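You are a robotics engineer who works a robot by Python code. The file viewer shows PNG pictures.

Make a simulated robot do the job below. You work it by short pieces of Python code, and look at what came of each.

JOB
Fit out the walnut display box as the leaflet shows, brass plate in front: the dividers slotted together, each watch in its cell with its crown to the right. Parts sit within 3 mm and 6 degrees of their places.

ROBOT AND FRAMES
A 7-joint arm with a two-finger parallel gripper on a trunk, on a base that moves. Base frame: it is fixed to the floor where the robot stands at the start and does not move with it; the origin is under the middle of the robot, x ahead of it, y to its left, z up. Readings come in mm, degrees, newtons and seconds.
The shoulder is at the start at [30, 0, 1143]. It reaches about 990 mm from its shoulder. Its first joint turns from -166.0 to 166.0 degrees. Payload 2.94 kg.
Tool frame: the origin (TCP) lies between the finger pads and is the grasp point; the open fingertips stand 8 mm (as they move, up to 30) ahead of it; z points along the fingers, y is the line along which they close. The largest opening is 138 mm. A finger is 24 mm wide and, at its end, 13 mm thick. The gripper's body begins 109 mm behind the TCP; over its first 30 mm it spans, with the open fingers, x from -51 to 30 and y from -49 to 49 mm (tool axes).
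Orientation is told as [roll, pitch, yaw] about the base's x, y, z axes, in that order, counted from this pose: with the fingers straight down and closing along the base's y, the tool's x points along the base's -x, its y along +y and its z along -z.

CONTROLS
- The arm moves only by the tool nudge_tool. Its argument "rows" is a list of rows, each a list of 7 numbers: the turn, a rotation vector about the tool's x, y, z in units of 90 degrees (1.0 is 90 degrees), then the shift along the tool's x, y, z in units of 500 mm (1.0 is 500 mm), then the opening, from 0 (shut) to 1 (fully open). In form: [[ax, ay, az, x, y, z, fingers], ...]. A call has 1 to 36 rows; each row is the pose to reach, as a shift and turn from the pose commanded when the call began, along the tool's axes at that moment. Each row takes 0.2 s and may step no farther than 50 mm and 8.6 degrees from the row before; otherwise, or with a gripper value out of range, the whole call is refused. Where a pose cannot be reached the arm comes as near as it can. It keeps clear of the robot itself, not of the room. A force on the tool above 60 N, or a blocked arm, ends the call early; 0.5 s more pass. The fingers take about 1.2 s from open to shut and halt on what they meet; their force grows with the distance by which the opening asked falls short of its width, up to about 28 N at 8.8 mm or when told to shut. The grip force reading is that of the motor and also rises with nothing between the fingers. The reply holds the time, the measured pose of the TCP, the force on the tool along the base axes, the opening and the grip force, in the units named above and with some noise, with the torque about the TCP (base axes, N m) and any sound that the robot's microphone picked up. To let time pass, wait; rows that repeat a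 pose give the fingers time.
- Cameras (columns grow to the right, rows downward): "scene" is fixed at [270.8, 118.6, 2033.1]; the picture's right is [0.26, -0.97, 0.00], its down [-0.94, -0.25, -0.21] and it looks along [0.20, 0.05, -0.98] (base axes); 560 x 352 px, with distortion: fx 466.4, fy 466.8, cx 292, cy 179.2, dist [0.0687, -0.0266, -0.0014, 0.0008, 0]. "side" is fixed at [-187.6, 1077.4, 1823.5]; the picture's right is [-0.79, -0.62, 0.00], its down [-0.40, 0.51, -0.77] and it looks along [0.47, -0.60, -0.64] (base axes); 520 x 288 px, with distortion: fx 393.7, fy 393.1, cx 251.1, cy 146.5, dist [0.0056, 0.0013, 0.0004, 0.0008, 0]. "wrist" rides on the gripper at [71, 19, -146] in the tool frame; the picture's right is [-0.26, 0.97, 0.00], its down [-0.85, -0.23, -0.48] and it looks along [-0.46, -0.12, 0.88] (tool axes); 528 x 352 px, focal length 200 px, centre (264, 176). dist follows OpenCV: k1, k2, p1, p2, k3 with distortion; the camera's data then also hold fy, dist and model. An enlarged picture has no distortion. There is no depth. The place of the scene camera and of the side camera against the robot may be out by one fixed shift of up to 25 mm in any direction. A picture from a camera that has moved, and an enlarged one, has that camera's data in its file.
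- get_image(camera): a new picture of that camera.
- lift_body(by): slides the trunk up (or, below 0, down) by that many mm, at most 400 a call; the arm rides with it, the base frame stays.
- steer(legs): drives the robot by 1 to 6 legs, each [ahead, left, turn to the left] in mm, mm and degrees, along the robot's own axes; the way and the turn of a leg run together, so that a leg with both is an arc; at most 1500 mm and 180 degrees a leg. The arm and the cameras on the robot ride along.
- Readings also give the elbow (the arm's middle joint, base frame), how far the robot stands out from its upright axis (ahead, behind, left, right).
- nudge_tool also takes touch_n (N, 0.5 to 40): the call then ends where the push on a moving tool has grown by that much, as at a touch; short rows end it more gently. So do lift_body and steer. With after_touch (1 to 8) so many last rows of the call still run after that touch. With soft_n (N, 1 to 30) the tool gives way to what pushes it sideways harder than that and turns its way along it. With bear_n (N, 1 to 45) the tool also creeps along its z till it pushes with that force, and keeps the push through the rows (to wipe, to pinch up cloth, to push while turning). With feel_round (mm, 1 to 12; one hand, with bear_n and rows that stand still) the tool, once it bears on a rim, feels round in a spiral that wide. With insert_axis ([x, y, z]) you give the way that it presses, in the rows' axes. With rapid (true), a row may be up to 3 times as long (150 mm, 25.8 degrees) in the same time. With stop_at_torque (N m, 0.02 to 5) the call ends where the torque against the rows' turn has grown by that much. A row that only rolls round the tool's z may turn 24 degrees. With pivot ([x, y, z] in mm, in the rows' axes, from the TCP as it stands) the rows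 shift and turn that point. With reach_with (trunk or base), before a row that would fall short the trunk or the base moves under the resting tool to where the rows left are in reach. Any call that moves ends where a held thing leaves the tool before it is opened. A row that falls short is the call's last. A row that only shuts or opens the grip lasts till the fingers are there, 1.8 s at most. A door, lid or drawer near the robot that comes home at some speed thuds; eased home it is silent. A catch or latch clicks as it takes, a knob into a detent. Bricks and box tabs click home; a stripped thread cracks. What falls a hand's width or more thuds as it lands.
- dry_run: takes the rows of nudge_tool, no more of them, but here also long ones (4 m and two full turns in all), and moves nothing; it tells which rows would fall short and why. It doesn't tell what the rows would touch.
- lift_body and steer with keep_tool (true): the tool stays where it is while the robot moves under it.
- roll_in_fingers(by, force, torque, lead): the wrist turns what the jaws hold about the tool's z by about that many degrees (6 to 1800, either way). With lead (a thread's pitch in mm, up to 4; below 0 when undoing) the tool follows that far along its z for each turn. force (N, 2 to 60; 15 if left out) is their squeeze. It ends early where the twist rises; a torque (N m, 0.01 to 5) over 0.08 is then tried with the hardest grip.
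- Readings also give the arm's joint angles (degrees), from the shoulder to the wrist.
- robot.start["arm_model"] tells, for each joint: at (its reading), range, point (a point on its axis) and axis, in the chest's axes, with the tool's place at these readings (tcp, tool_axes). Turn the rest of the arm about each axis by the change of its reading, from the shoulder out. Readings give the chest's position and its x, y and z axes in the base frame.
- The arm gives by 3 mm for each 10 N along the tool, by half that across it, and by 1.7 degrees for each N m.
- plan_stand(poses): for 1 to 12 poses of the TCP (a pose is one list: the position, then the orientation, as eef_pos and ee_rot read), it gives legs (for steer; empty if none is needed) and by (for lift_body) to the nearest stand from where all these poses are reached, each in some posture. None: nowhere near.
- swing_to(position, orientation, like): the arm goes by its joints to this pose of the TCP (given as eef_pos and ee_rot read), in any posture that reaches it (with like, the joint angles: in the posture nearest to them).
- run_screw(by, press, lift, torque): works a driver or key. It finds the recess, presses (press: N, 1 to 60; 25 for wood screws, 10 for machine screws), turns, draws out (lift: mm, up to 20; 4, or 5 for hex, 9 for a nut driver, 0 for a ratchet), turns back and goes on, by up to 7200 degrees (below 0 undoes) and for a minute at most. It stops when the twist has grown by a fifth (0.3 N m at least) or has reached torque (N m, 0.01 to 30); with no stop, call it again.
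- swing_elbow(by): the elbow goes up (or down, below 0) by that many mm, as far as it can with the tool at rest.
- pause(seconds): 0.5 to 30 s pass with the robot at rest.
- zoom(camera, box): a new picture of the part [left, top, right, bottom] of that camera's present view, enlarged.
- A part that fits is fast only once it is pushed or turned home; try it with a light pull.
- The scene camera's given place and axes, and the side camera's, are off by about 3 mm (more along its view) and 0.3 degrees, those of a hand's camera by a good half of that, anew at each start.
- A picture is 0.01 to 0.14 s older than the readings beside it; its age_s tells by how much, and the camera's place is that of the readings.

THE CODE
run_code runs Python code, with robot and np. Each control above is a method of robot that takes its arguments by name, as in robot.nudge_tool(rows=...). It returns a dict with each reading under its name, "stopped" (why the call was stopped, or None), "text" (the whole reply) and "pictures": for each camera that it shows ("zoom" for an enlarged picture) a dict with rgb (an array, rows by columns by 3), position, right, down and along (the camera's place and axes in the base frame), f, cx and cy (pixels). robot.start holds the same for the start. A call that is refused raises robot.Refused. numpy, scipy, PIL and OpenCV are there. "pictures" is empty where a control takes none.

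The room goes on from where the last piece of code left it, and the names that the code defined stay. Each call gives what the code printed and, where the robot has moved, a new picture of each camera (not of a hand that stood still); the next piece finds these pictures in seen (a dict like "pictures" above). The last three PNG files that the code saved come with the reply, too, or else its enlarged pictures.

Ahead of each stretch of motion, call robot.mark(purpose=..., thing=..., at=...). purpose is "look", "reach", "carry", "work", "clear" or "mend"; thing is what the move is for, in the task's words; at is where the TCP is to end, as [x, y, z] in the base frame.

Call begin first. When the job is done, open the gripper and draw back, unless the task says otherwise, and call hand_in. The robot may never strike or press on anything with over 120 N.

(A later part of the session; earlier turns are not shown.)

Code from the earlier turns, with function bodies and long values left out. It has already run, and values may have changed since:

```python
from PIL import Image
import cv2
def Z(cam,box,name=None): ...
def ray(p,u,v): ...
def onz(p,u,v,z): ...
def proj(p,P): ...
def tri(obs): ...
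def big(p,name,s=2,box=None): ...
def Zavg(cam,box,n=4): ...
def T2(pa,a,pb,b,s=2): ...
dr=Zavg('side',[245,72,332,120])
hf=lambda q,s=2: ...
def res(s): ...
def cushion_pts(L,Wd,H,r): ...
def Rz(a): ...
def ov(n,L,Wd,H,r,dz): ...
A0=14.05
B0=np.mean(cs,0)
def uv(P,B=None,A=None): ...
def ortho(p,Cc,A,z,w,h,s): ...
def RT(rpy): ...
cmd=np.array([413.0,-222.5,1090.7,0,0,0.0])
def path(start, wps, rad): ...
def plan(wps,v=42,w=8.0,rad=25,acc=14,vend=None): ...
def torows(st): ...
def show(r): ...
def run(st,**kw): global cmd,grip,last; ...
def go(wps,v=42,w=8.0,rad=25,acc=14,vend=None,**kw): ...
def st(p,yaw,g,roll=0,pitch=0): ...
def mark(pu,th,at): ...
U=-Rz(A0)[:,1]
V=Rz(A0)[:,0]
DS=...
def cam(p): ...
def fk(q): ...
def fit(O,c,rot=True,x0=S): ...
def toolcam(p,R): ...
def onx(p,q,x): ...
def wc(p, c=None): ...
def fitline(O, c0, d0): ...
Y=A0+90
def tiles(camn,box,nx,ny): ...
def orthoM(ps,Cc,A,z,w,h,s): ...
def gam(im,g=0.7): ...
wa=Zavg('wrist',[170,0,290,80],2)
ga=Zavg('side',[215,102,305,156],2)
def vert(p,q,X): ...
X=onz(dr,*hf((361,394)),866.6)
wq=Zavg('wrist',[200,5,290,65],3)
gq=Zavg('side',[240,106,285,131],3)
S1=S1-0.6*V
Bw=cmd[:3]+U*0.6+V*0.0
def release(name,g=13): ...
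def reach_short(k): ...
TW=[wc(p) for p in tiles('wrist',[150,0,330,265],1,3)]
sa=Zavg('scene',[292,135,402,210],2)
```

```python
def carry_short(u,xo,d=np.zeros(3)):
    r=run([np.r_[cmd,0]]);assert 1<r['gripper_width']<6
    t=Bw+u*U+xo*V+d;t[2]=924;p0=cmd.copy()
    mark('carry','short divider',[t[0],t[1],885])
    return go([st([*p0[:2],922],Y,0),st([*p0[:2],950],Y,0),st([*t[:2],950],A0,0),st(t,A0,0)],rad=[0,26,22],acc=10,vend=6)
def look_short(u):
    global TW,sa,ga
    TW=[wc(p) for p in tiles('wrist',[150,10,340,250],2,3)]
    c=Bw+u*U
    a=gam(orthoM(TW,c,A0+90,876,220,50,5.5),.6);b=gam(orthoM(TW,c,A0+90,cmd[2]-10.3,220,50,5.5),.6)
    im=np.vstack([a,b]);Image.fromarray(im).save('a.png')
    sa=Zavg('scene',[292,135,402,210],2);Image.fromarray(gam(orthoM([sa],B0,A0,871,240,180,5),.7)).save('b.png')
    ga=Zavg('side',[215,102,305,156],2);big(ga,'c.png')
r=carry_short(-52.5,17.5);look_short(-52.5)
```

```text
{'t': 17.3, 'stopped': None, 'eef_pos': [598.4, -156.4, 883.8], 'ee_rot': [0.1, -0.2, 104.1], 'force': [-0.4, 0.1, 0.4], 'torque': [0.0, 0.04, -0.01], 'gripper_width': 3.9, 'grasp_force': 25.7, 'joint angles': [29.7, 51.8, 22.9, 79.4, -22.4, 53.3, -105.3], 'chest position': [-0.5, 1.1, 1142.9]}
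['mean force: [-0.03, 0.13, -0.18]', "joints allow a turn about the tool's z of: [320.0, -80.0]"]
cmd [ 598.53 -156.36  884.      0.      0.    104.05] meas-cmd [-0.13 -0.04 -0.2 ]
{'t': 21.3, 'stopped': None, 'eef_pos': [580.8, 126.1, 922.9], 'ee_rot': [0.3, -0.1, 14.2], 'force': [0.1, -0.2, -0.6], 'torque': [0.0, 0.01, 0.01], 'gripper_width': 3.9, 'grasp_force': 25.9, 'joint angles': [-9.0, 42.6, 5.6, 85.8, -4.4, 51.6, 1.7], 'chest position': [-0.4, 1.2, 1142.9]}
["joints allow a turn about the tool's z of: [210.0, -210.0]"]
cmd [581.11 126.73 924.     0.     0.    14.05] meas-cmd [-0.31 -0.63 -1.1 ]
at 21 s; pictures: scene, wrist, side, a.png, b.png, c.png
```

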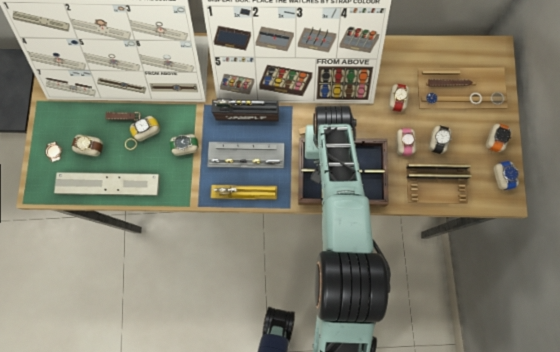

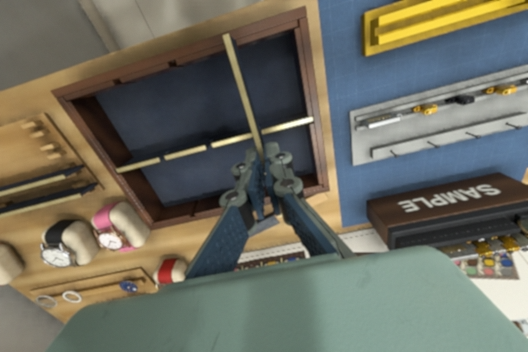

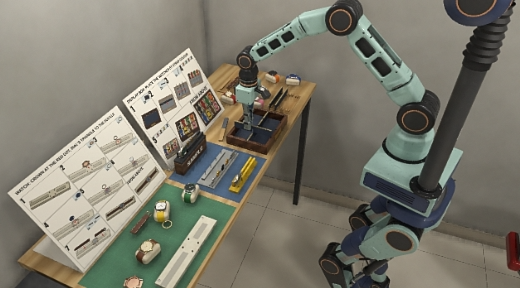

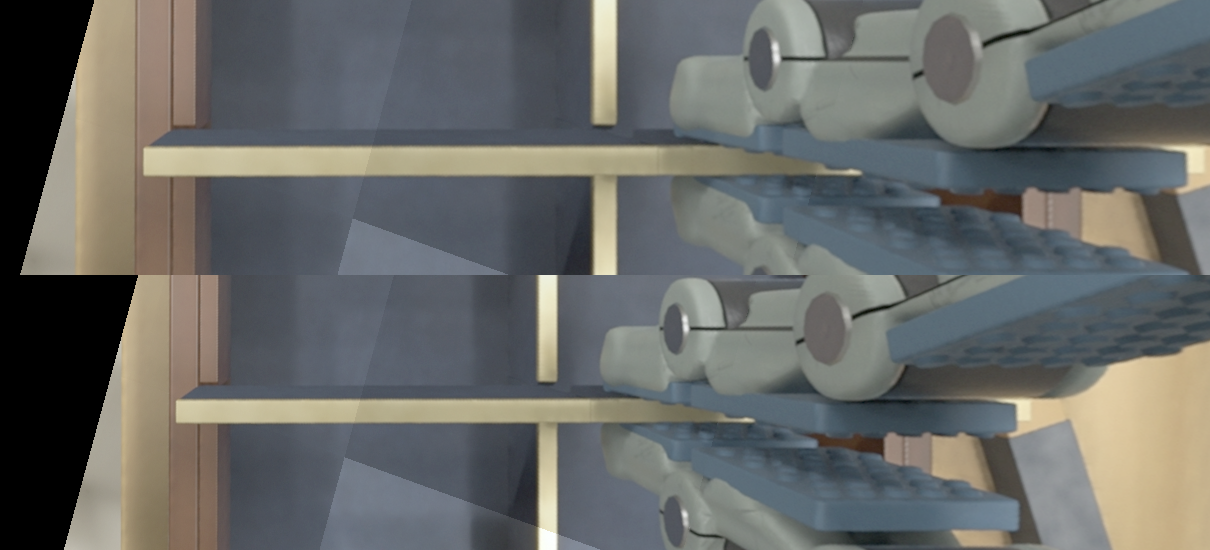

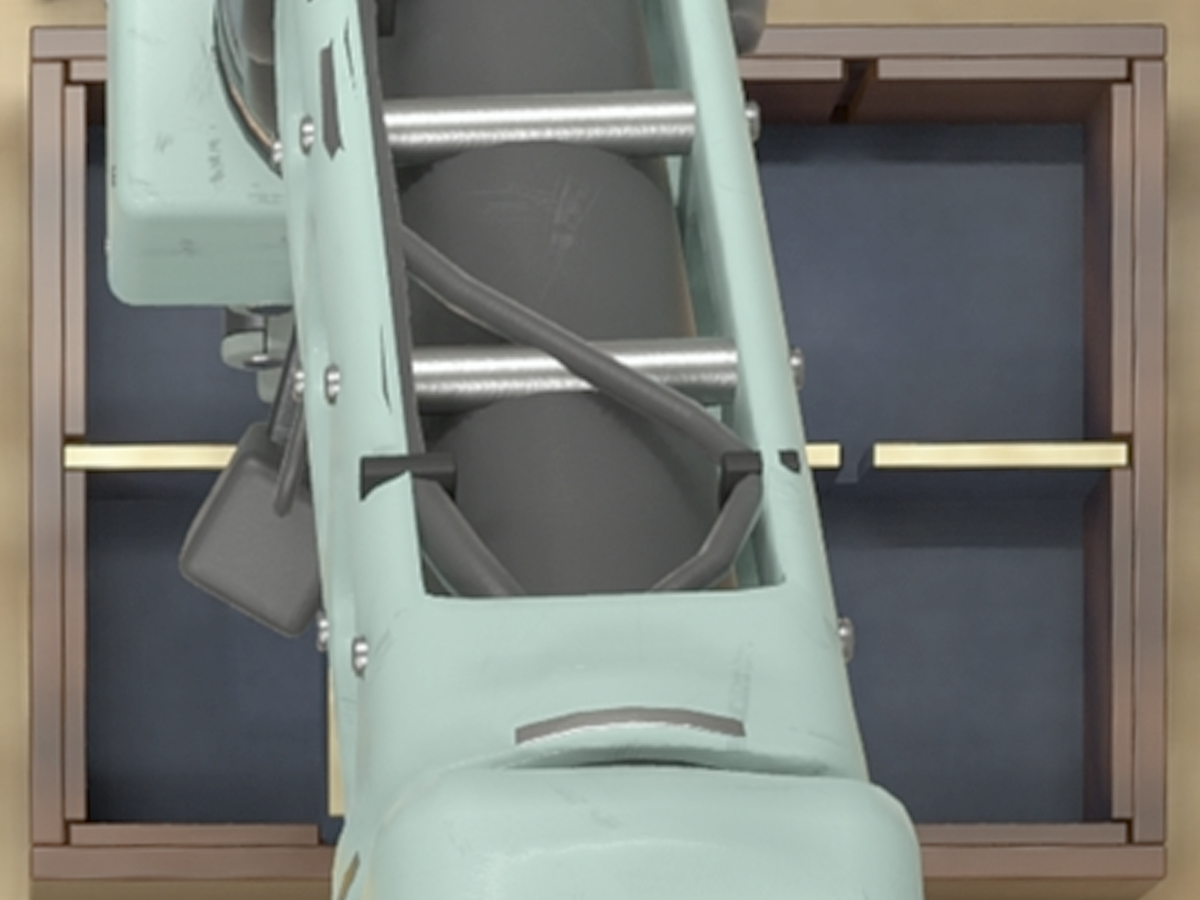

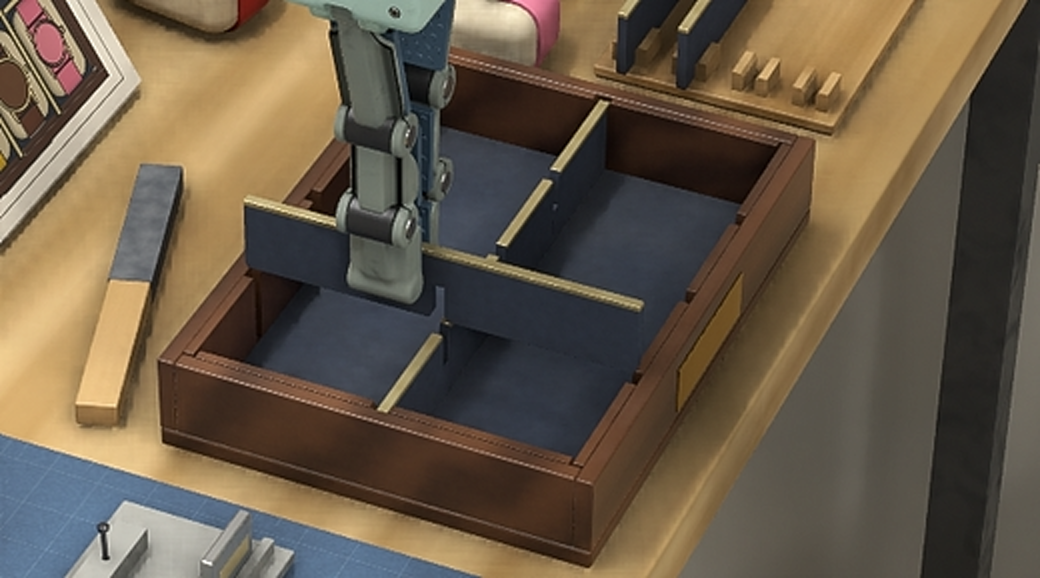

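```python
def lower_short(du,dv,dy=0):
    t=cmd[:3]+U*du+V*dv;y=cmd[5]+dy
    mark('carry','short divider',[t[0],t[1],885])
    return go([st([*t[:2],cmd[2]-3],y,0),st([*t[:2],881],y,0)],v=4.5,acc=2,vend=0.6,rad=1.5,touch_n=8)
r=lower_short(1.5,-0.1);look_short(-52.5)
```

```text
{'t': 24.1, 'stopped': "stopped in row 11: the force on the tool changed by as much as was asked; the commanded pose now lies on the row's line, as far along as the tool got", 'eef_pos': [580.5, 125.2, 885.7], 'ee_rot': [0.3, -0.1, 14.2], 'force': [-0.5, -0.1, 0.7], 'torque': [-0.02, 0.01, -0.04], 'gripper_width': 3.9, 'grasp_force': 25.5, 'joint angles': [-9.1, 46.0, 5.3, 86.5, -4.8, 47.5, 1.8], 'chest position': [-0.5, 1.1, 1142.8]}
["joints allow a turn about the tool's z of: [210.0, -210.0]", "stopped in row 11: the force on the tool changed by as much as was asked; the commanded pose now lies on the row's line, as far along as the tool got"]
cmd [581.38 125.25 885.96   0.     0.    14.05] meas-cmd [-0.88 -0.05 -0.26]
at 24 s; pictures: scene, wrist, side, a.png, b.png, c.png
```

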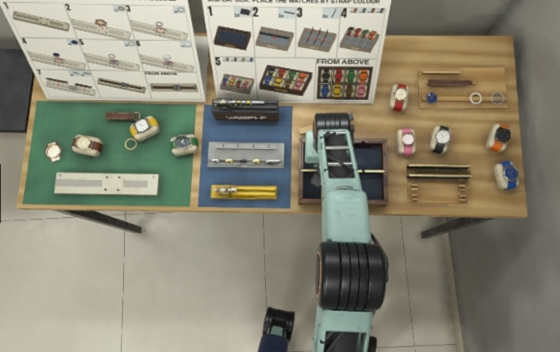

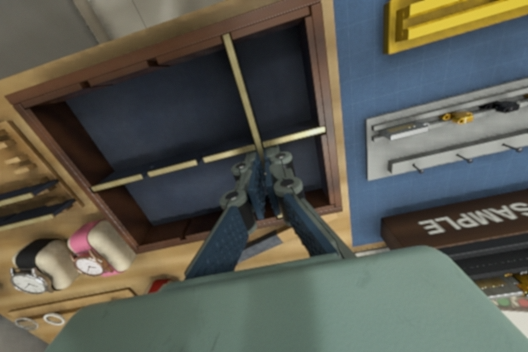

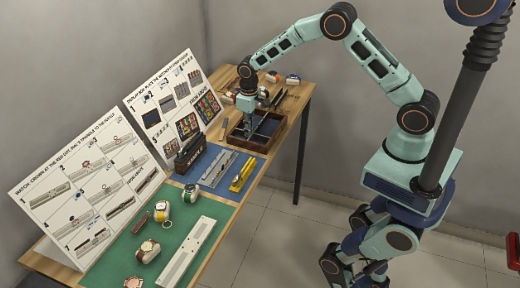

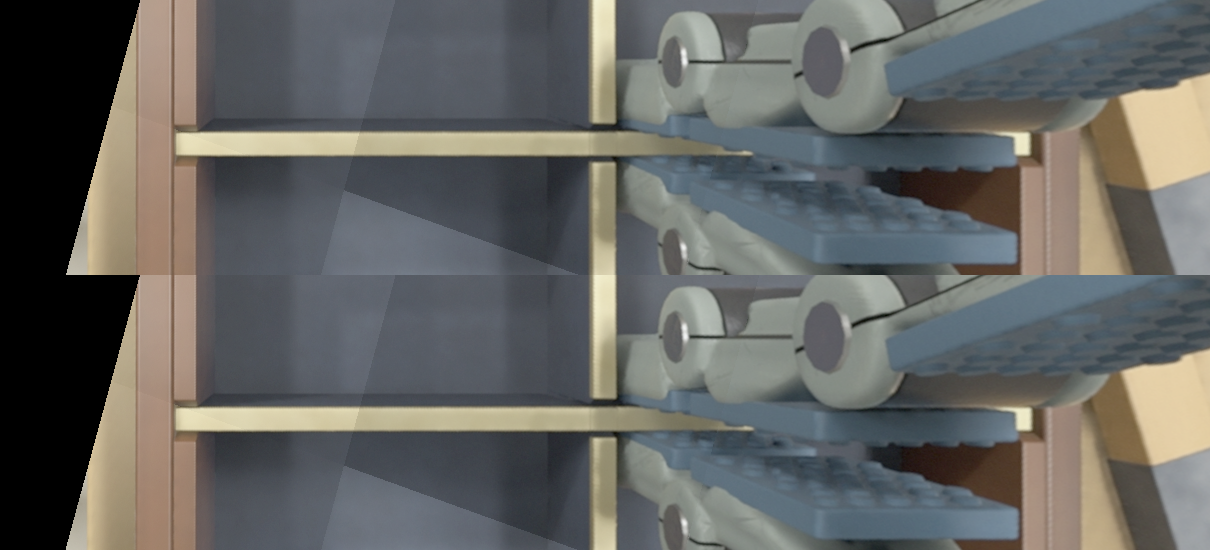

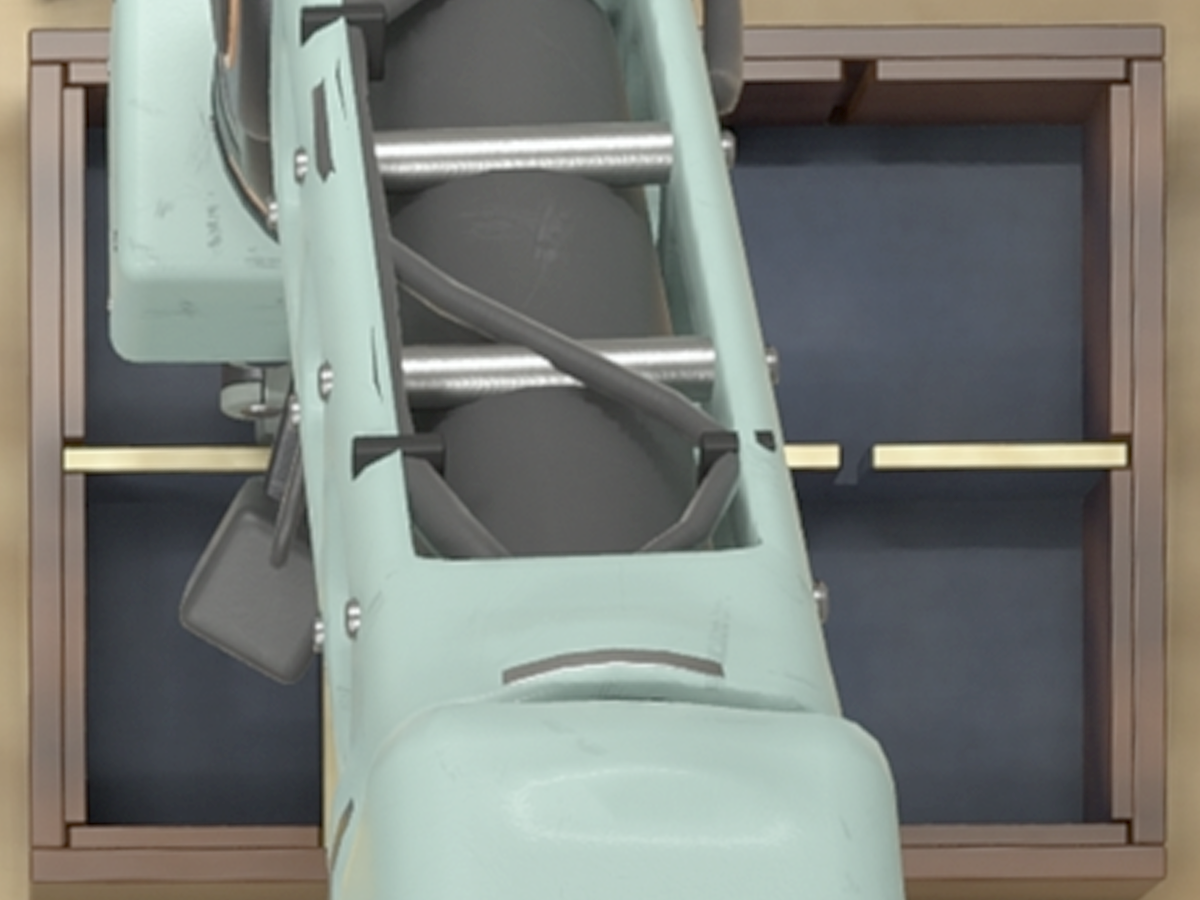

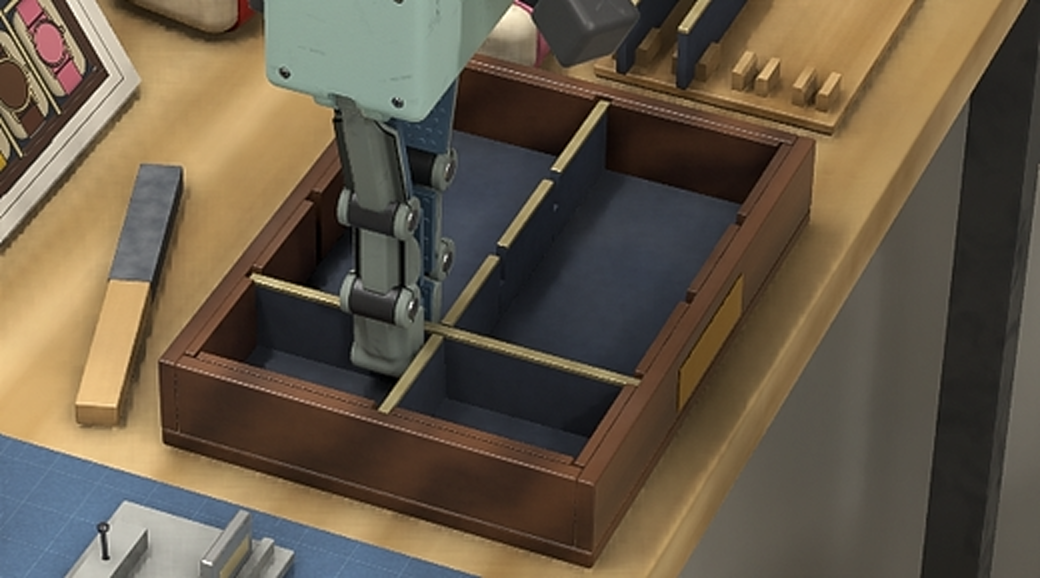

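```python
S1=S1-0.5*V
release('short divider')
r=reach_short('s2')
TW=[wc(p) for p in tiles('wrist',[150,0,330,265],1,3)]
Image.fromarray(gam(orthoM(TW,cmd,A0,873.7,240,100,5),.7)).save('a.png')
sa=Zavg('scene',[292,135,402,210],2);Image.fromarray(gam(orthoM([sa],B0,A0,871,240,180,5),.7)).save('b.png')
ga=Zavg('side',[222,112,280,145],2);big(ga,'c.png')
```

```text
{'t': 24.7, 'stopped': None, 'eef_pos': [579.7, 125.1, 885.0], 'ee_rot': [-0.3, -0.2, 14.2], 'force': [-0.4, 0.0, 0.1], 'torque': [0.02, -0.01, 0.0], 'gripper_width': 12.9, 'grasp_force': 0.0, 'joint angles': [-9.6, 46.1, 4.9, 86.5, -5.1, 47.4, 2.3], 'chest position': [-0.5, 1.0, 1142.9]}
['mean force: [-0.2, -0.39, 0.05]', "joints allow a turn about the tool's z of: [210.0, -210.0]"]
cmd [581.38 125.25 885.96   0.     0.    14.05] meas-cmd [-1.68 -0.15 -0.96]
{'t': 29.1, 'stopped': None, 'eef_pos': [623.3, -149.6, 884.2], 'ee_rot': [-0.1, 0.0, 103.9], 'force': [0.0, 0.5, -0.6], 'torque': [0.0, 0.03, 0.02], 'gripper_width': 12.9, 'grasp_force': 0.1, 'joint angles': [27.3, 55.0, 22.9, 72.9, -22.5, 56.5, -104.8], 'chest position': [-0.5, 1.1, 1142.9]}
["joints allow a turn about the tool's z of: [320.0, -80.0]"]
cmd [ 623.52 -150.11  884.      0.      0.    104.05] meas-cmd [-0.22  0.51  0.2 ]
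at 29 s; pictures: scene, wrist, side, a.png, b.png, c.png
```

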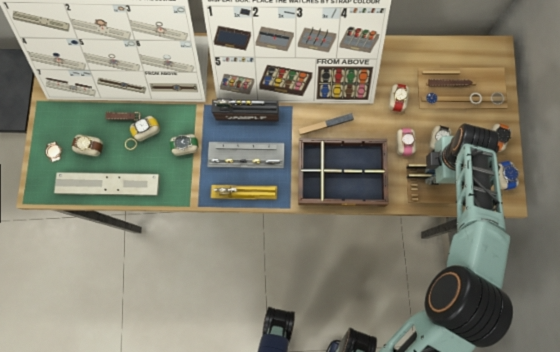

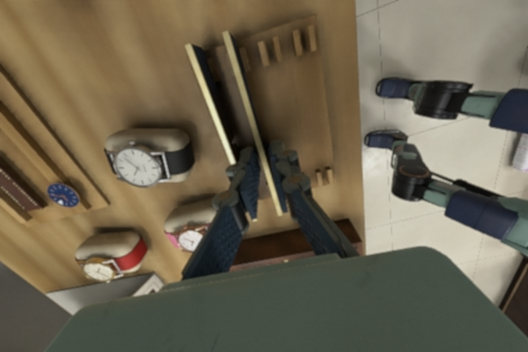

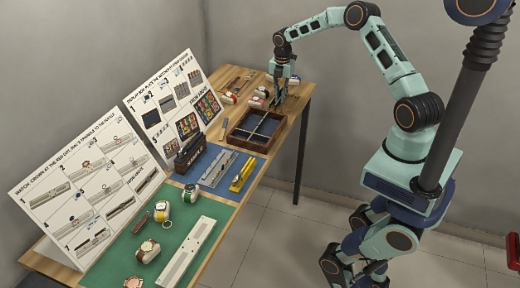

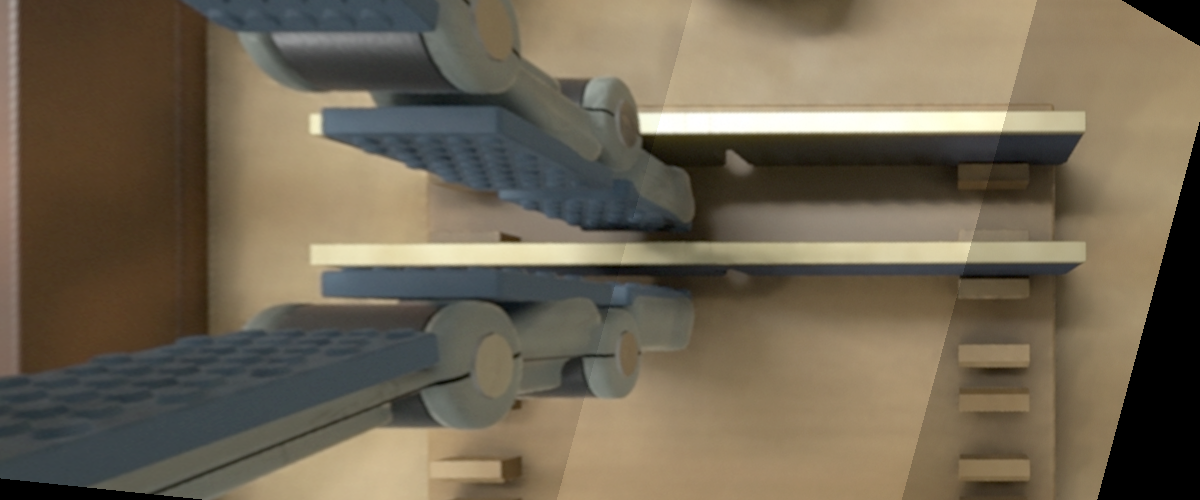

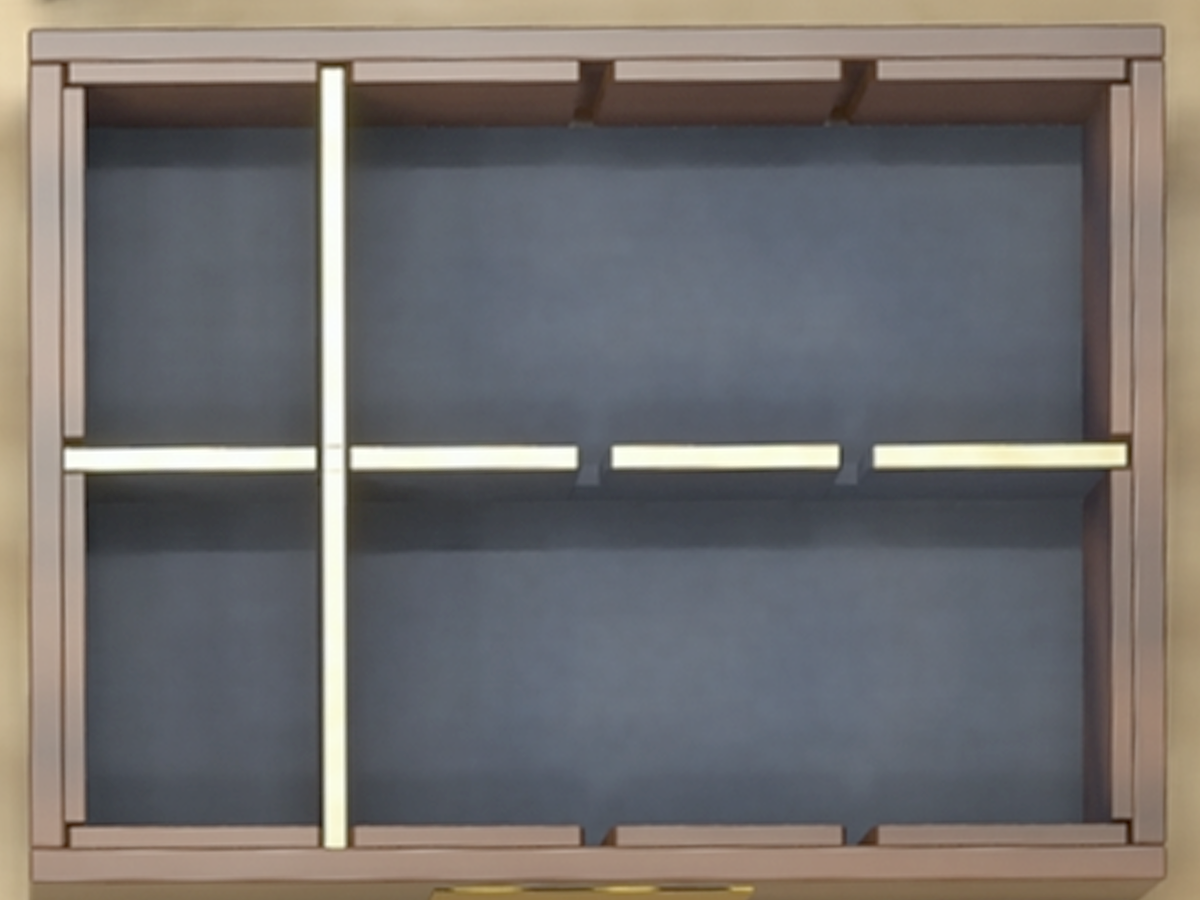

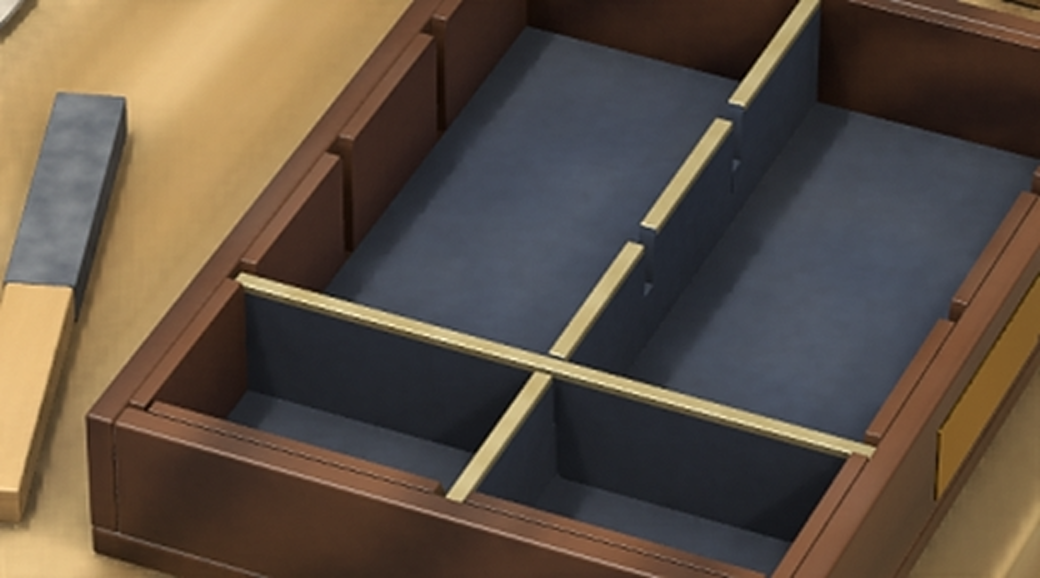

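```python
r=carry_short(0,19.2,U*1.3);look_short(0)
```

```text
{'t': 29.9, 'stopped': None, 'eef_pos': [623.3, -149.6, 884.1], 'ee_rot': [-0.1, 0.0, 103.9], 'force': [-0.4, 0.3, -0.2], 'torque': [0.01, 0.01, 0.01], 'gripper_width': 3.9, 'grasp_force': 25.9, 'joint angles': [27.3, 55.0, 22.9, 72.9, -22.5, 56.5, -104.8], 'chest position': [-0.5, 1.1, 1142.9]}
['mean force: [-0.27, 0.2, 0.09]', "joints allow a turn about the tool's z of: [320.0, -80.0]"]
cmd [ 623.52 -150.11  884.      0.      0.    104.05] meas-cmd [-0.22  0.51  0.1 ]
{'t': 34.0, 'stopped': None, 'eef_pos': [594.1, 74.9, 923.8], 'ee_rot': [-0.2, -0.1, 13.9], 'force': [0.3, 0.3, -0.6], 'torque': [0.01, 0.02, 0.01], 'gripper_width': 3.9, 'grasp_force': 25.1, 'joint angles': [-4.3, 43.2, 5.0, 84.4, -4.6, 52.6, -3.1], 'chest position': [-0.5, 1.1, 1142.9]}
["joints allow a turn about the tool's z of: [210.0, -200.0]"]
cmd [595.82  74.95 924.     0.     0.    14.05] meas-cmd [-1.72 -0.05 -0.2 ]
at 34 s; pictures: scene, wrist, side, a.png, b.png, c.png
```

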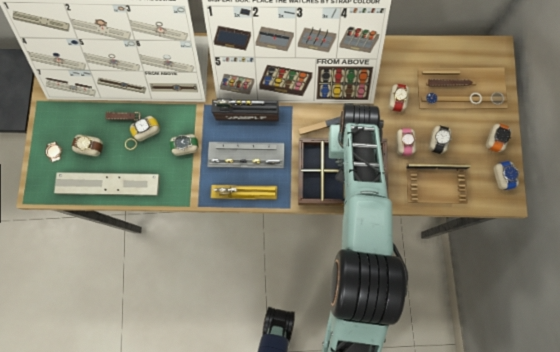

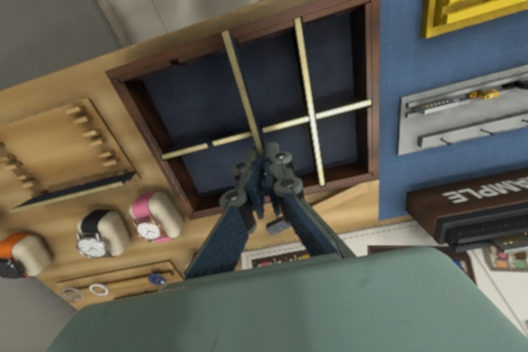

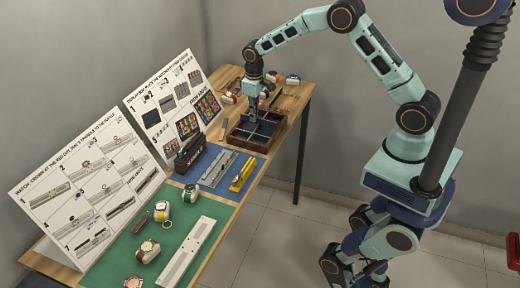

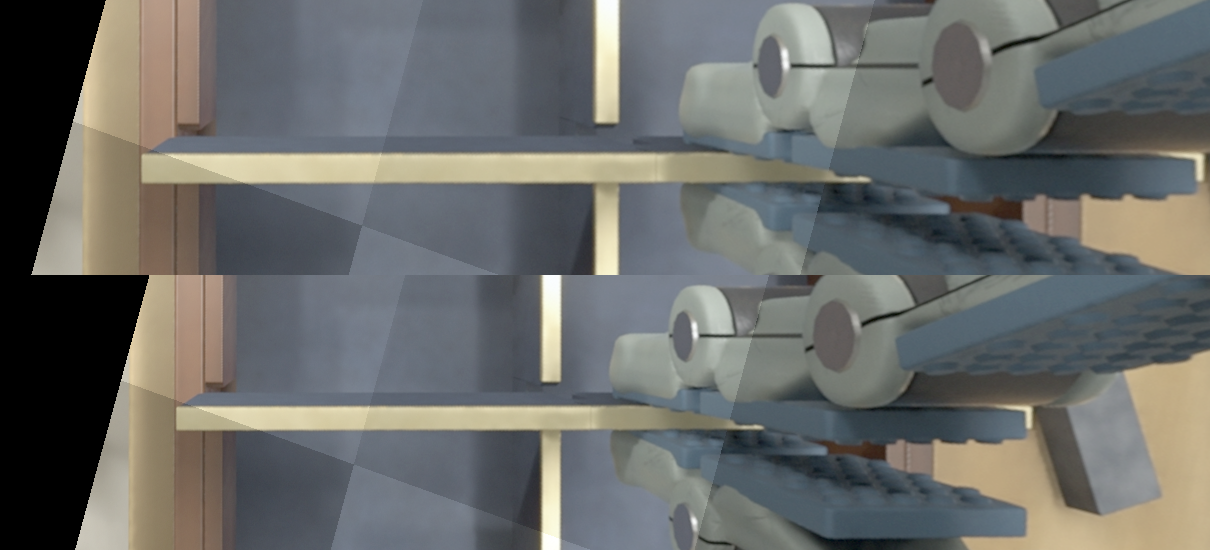

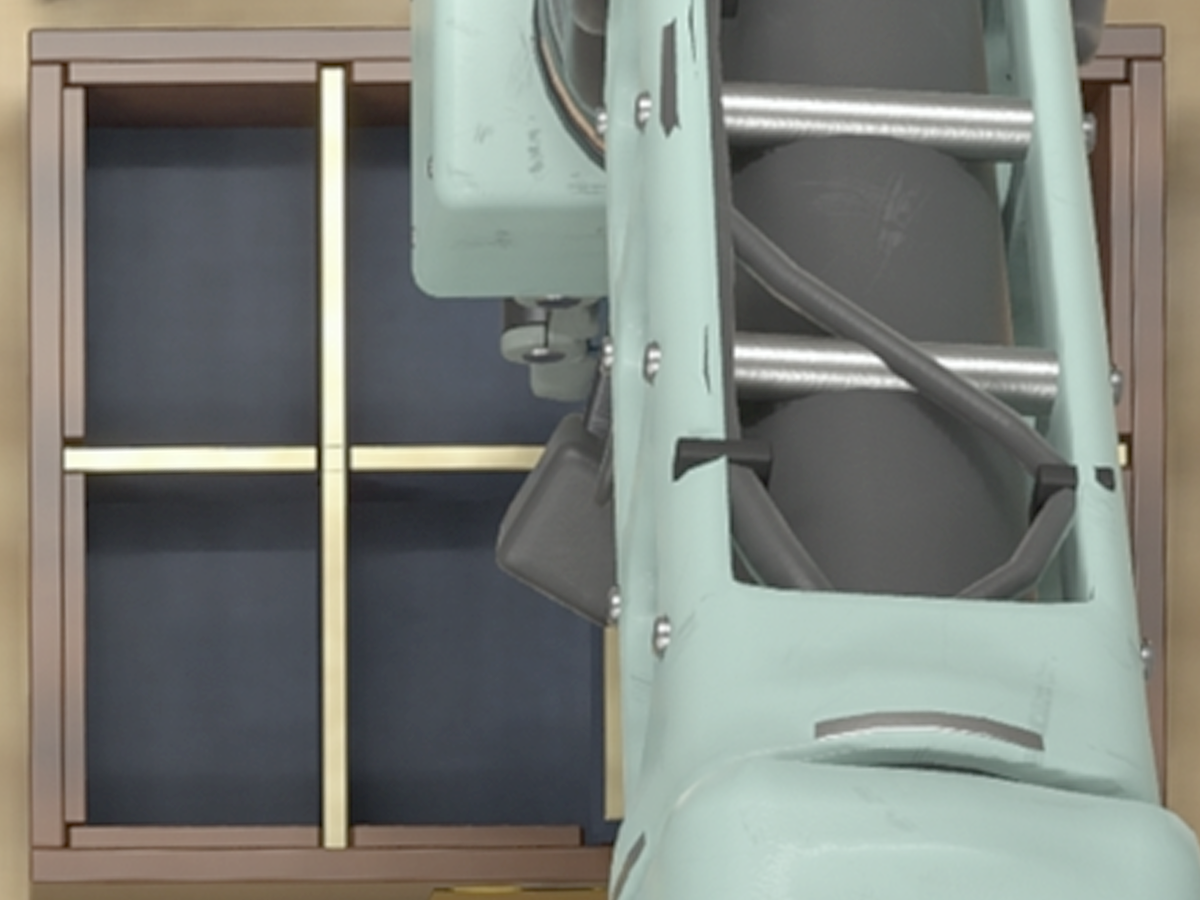

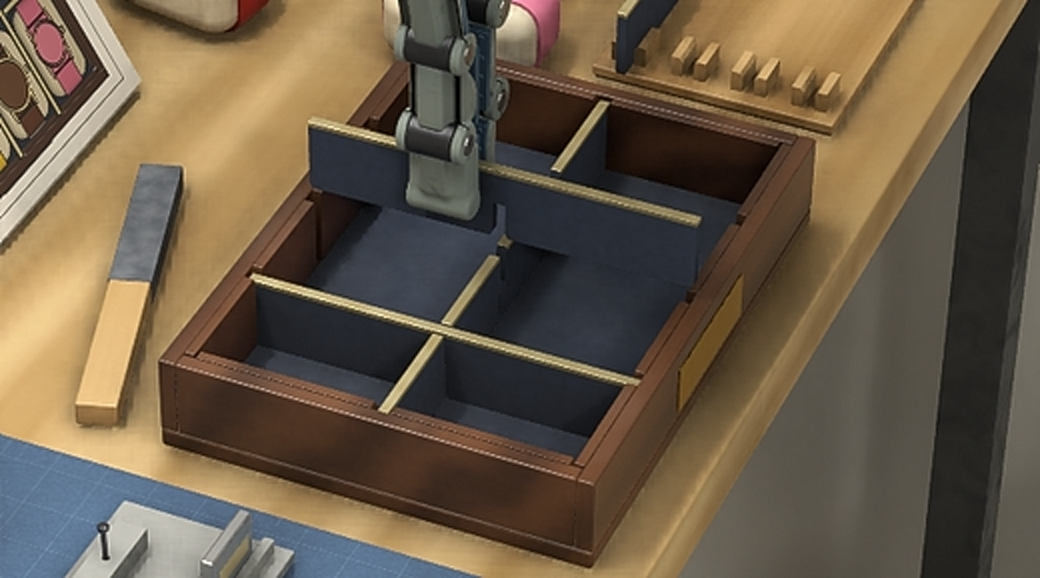

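```python
TW=[wc(p) for p in tiles('wrist',[95,0,390,250],3,3)]
im=orthoM(TW,Bw,A0,876,240,180,5);Image.fromarray(gam(im,.6)).save('a.png')
def brightline(im,axis,pos,rng,half=22):
    g=im[...,0].astype(float)+im[...,1]-1.2*im[...,2]
    if axis=='h': g=g.T
    out=[]
    for i in rng:
        pr=g[i-2:i+3,pos-half:pos+half+1].mean(0);lo=np.median(np.r_[pr[:3],pr[-3:]]);hi=np.percentile(pr,80)
        w=np.clip((pr-lo)/(hi-lo)*2-0.5,0,1);out.append((i,(w*np.arange(pos-half,pos+half+1)).sum()/w.sum()+.5))
    out=np.array(out);return np.polyfit(out[:,0],out[:,1],1),out
k,o=brightline(im,'v',340,list(range(110,420,20))+list(range(490,800,20)));print('s1 yaw',np.degrees(k[0]),o[::6])
k,o=brightline(im,'h',448,list(range(110,300,20))+list(range(900,1090,20)));print('L yaw',-np.degrees(k[0]),o[::6])
im2=orthoM(TW,Bw,A0,913,240,180,5)
k,o=brightline(im2,'v',606,list(range(480,820,20)));print('held yaw',np.degrees(k[0]),o[::4])
```

```text
s1 yaw -0.10706503327958056 [[110.   344.76]
 [230.   344.52]
 [350.   344.41]
 [530.   344.02]
 [650.   343.78]
 [770.   343.59]]
L yaw -0.12838549041691644 [[ 110.    447.14]
 [ 230.    447.59]
 [ 940.    449.15]
 [1060.    449.28]]
held yaw -0.17846485237037174 [[480.   605.45]
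 [560.   605.46]
 [640.   605.57]
 [720.   605.71]
 [800.   605.89]]
at 34 s; pictures: a.png
```

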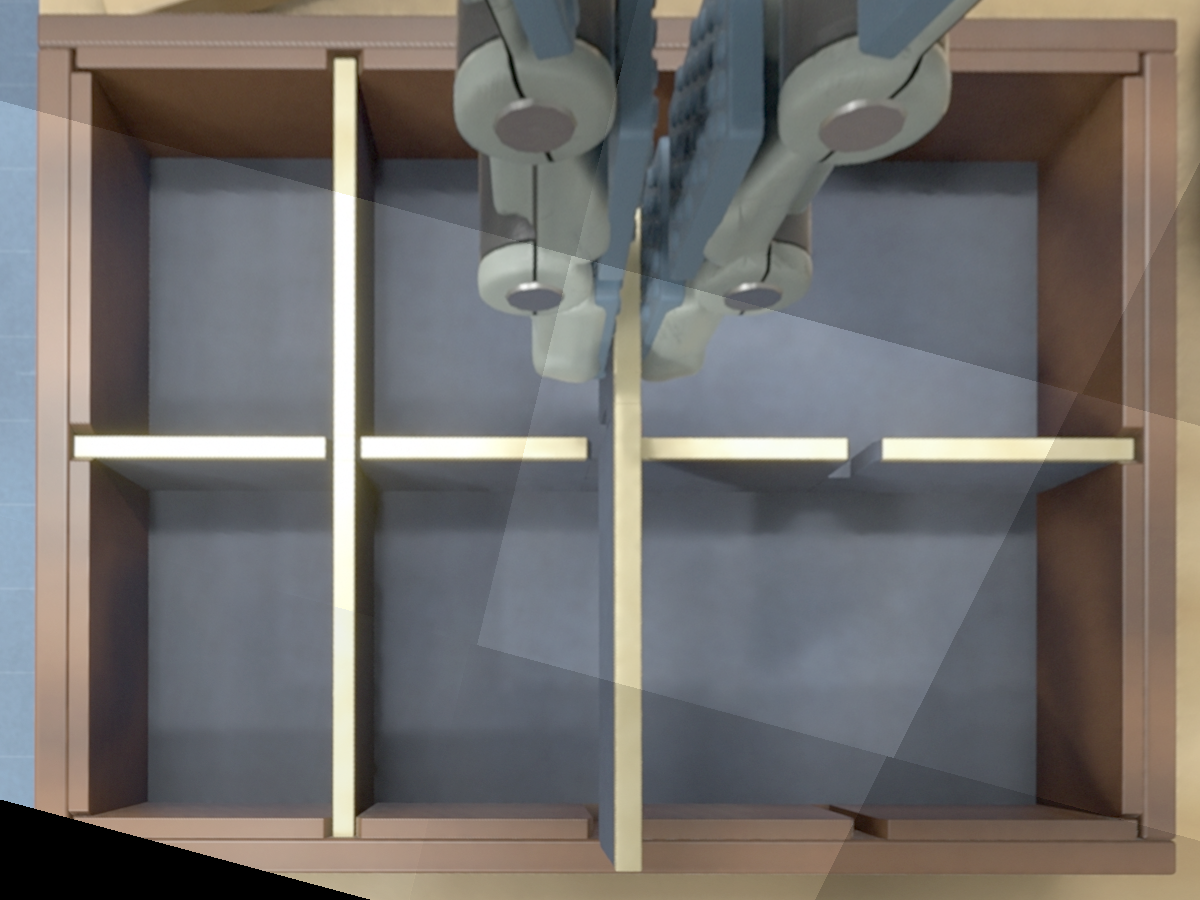

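```python
r=lower_short(-0.15,0.5,-0.15);look_short(0)
```

```text
{'t': 36.9, 'stopped': "stopped in row 11: the force on the tool changed by as much as was asked; the commanded pose now lies on the row's line, as far along as the tool got", 'eef_pos': [595.9, 75.3, 884.7], 'ee_rot': [-0.2, -0.2, 13.9], 'force': [0.1, -0.5, 3.4], 'torque': [0.0, 0.03, 0.05], 'gripper_width': 3.9, 'grasp_force': 25.6, 'joint angles': [-4.5, 46.8, 4.7, 84.8, -4.8, 48.5, -2.9], 'chest position': [-0.7, 1.1, 1142.8]}
["joints allow a turn about the tool's z of: [210.0, -200.0]", "stopped in row 11: the force on the tool changed by as much as was asked; the commanded pose now lies on the row's line, as far along as the tool got"]
cmd [596.27  75.22 884.74   0.     0.    13.9 ] meas-cmd [-0.37  0.08 -0.04]
at 37 s; pictures: scene, wrist, side, a.png, b.png, c.png
```

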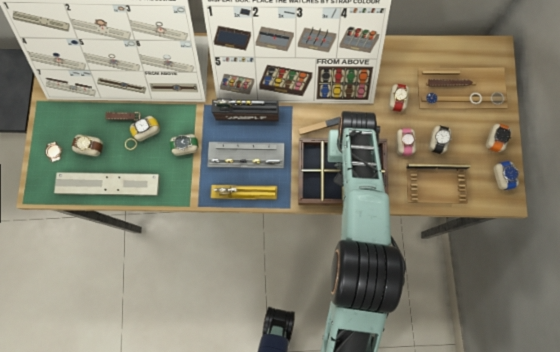

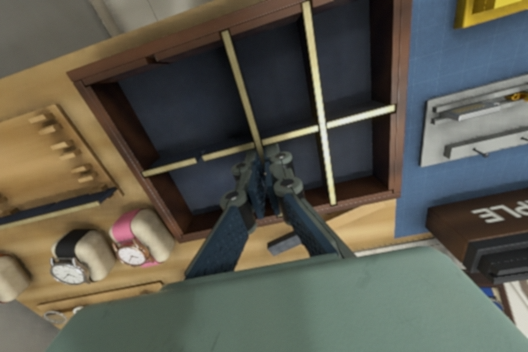

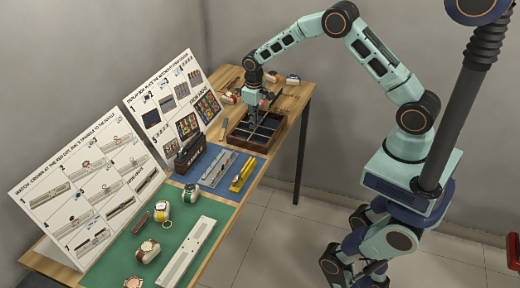

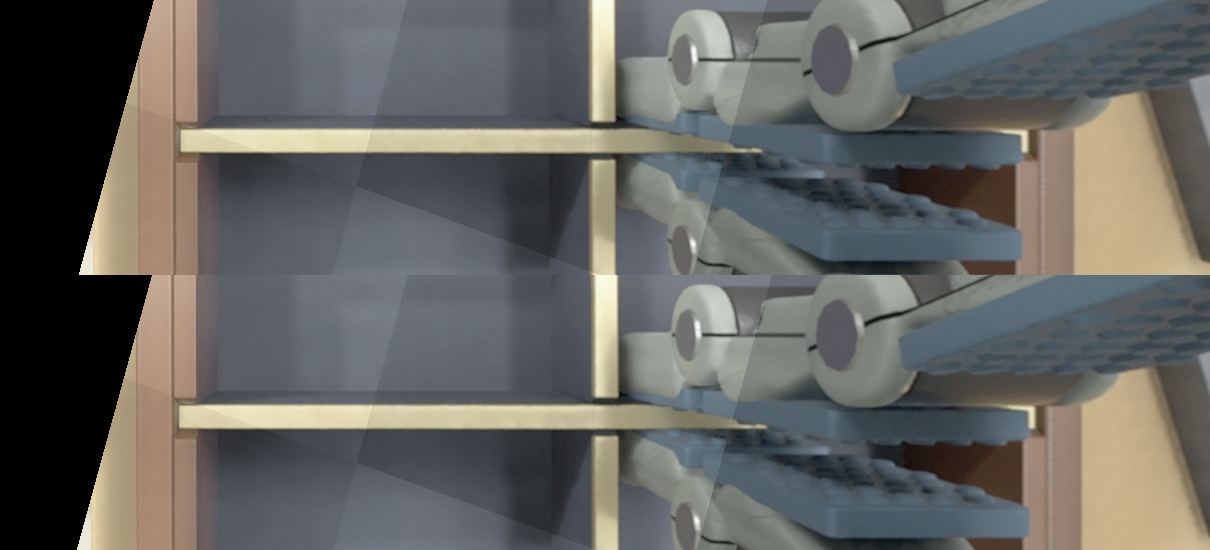

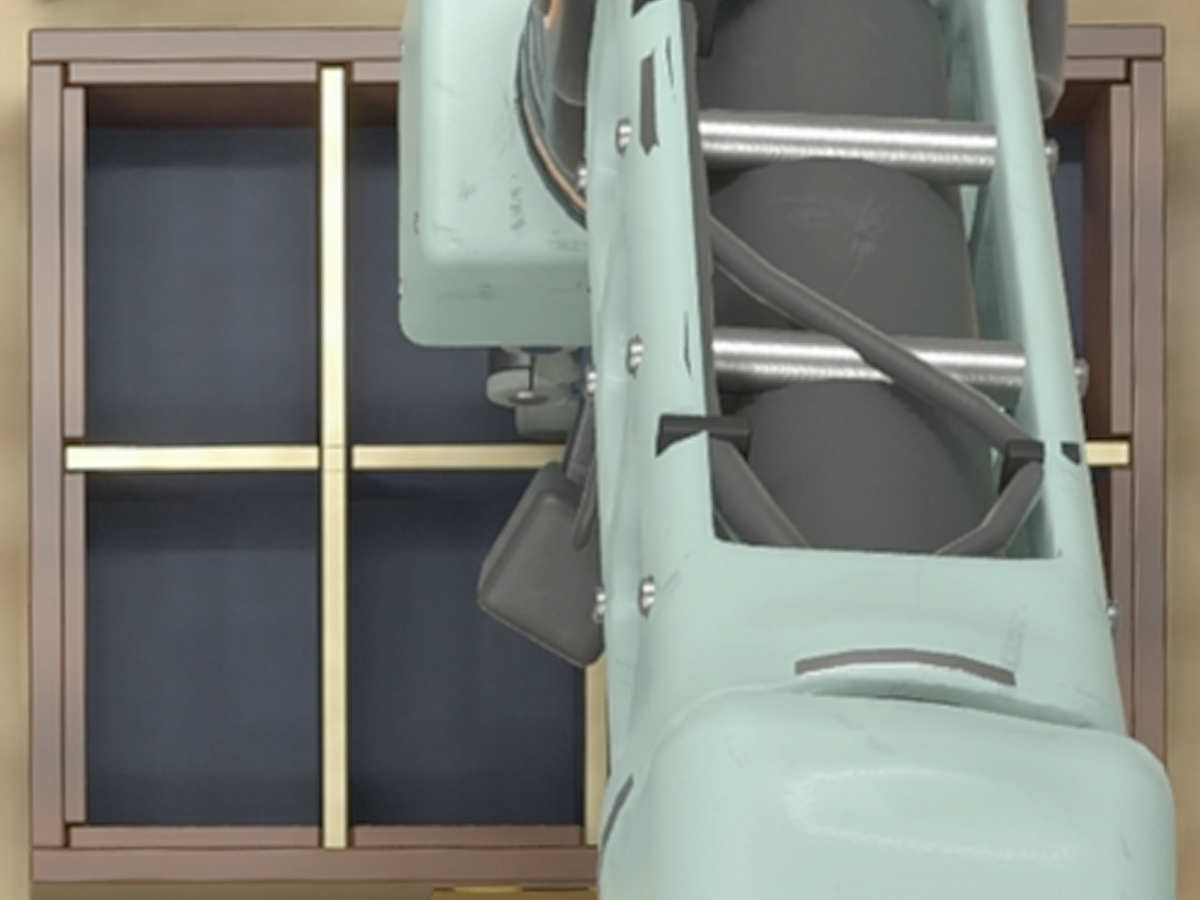

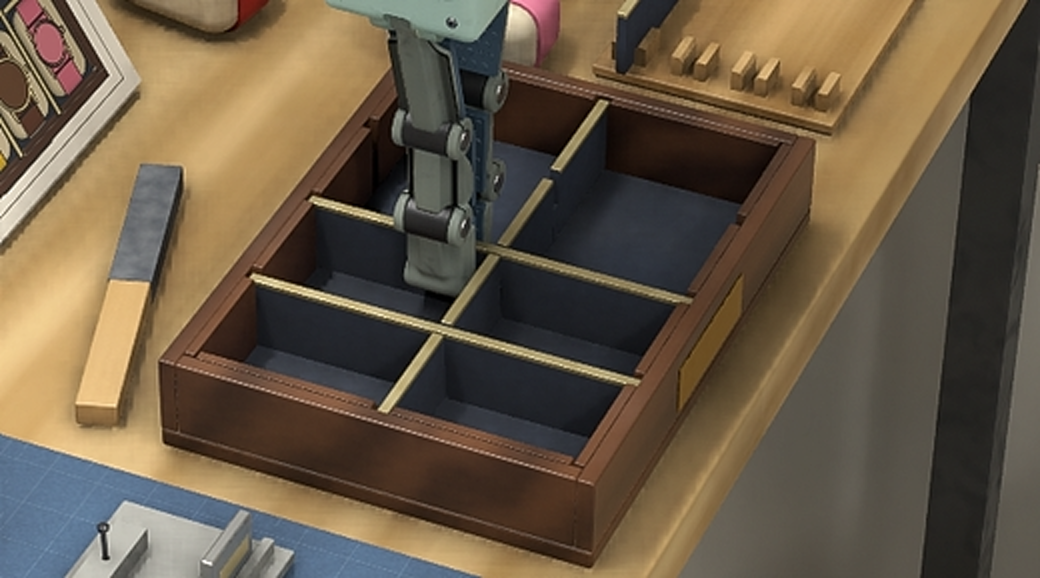

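```python
S1=S1-0.5*V
release('short divider')
r=reach_short('s3')
TW=[wc(p) for p in tiles('wrist',[150,0,330,265],1,3)]
Image.fromarray(gam(orthoM(TW,cmd,A0,873.7,240,100,5),.7)).save('a.png')
wk=wc(Z('wrist',[70,110,250,290]));big(wk,'b.png')
```

```text
{'t': 37.6, 'stopped': None, 'eef_pos': [594.9, 75.8, 885.4], 'ee_rot': [-0.2, -0.2, 13.9], 'force': [0.2, 0.3, 0.0], 'torque': [-0.02, 0.01, -0.04], 'gripper_width': 12.8, 'grasp_force': 0.1, 'joint angles': [-4.6, 46.8, 4.7, 84.9, -4.8, 48.4, -2.8], 'chest position': [-0.5, 1.1, 1142.9]}
['mean force: [-0.39, 0.1, 0.58]', "joints allow a turn about the tool's z of: [210.0, -200.0]"]
cmd [596.27  75.22 884.74   0.     0.    13.9 ] meas-cmd [-1.37  0.58  0.66]
{'t': 42.0, 'stopped': None, 'eef_pos': [647.8, -143.8, 884.3], 'ee_rot': [0.1, 0.1, 104.1], 'force': [-0.6, 0.5, -0.4], 'torque': [-0.01, 0.0, -0.02], 'gripper_width': 12.8, 'grasp_force': 0.1, 'joint angles': [25.0, 58.7, 22.7, 65.2, -22.4, 60.2, -105.2], 'chest position': [-0.4, 1.1, 1142.9]}
["joints allow a turn about the tool's z of: [310.0, -80.0]"]
cmd [ 648.49 -143.86  884.      0.      0.    104.05] meas-cmd [-0.69  0.06  0.3 ]
at 42 s; pictures: scene, wrist, side, a.png, b.png
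```

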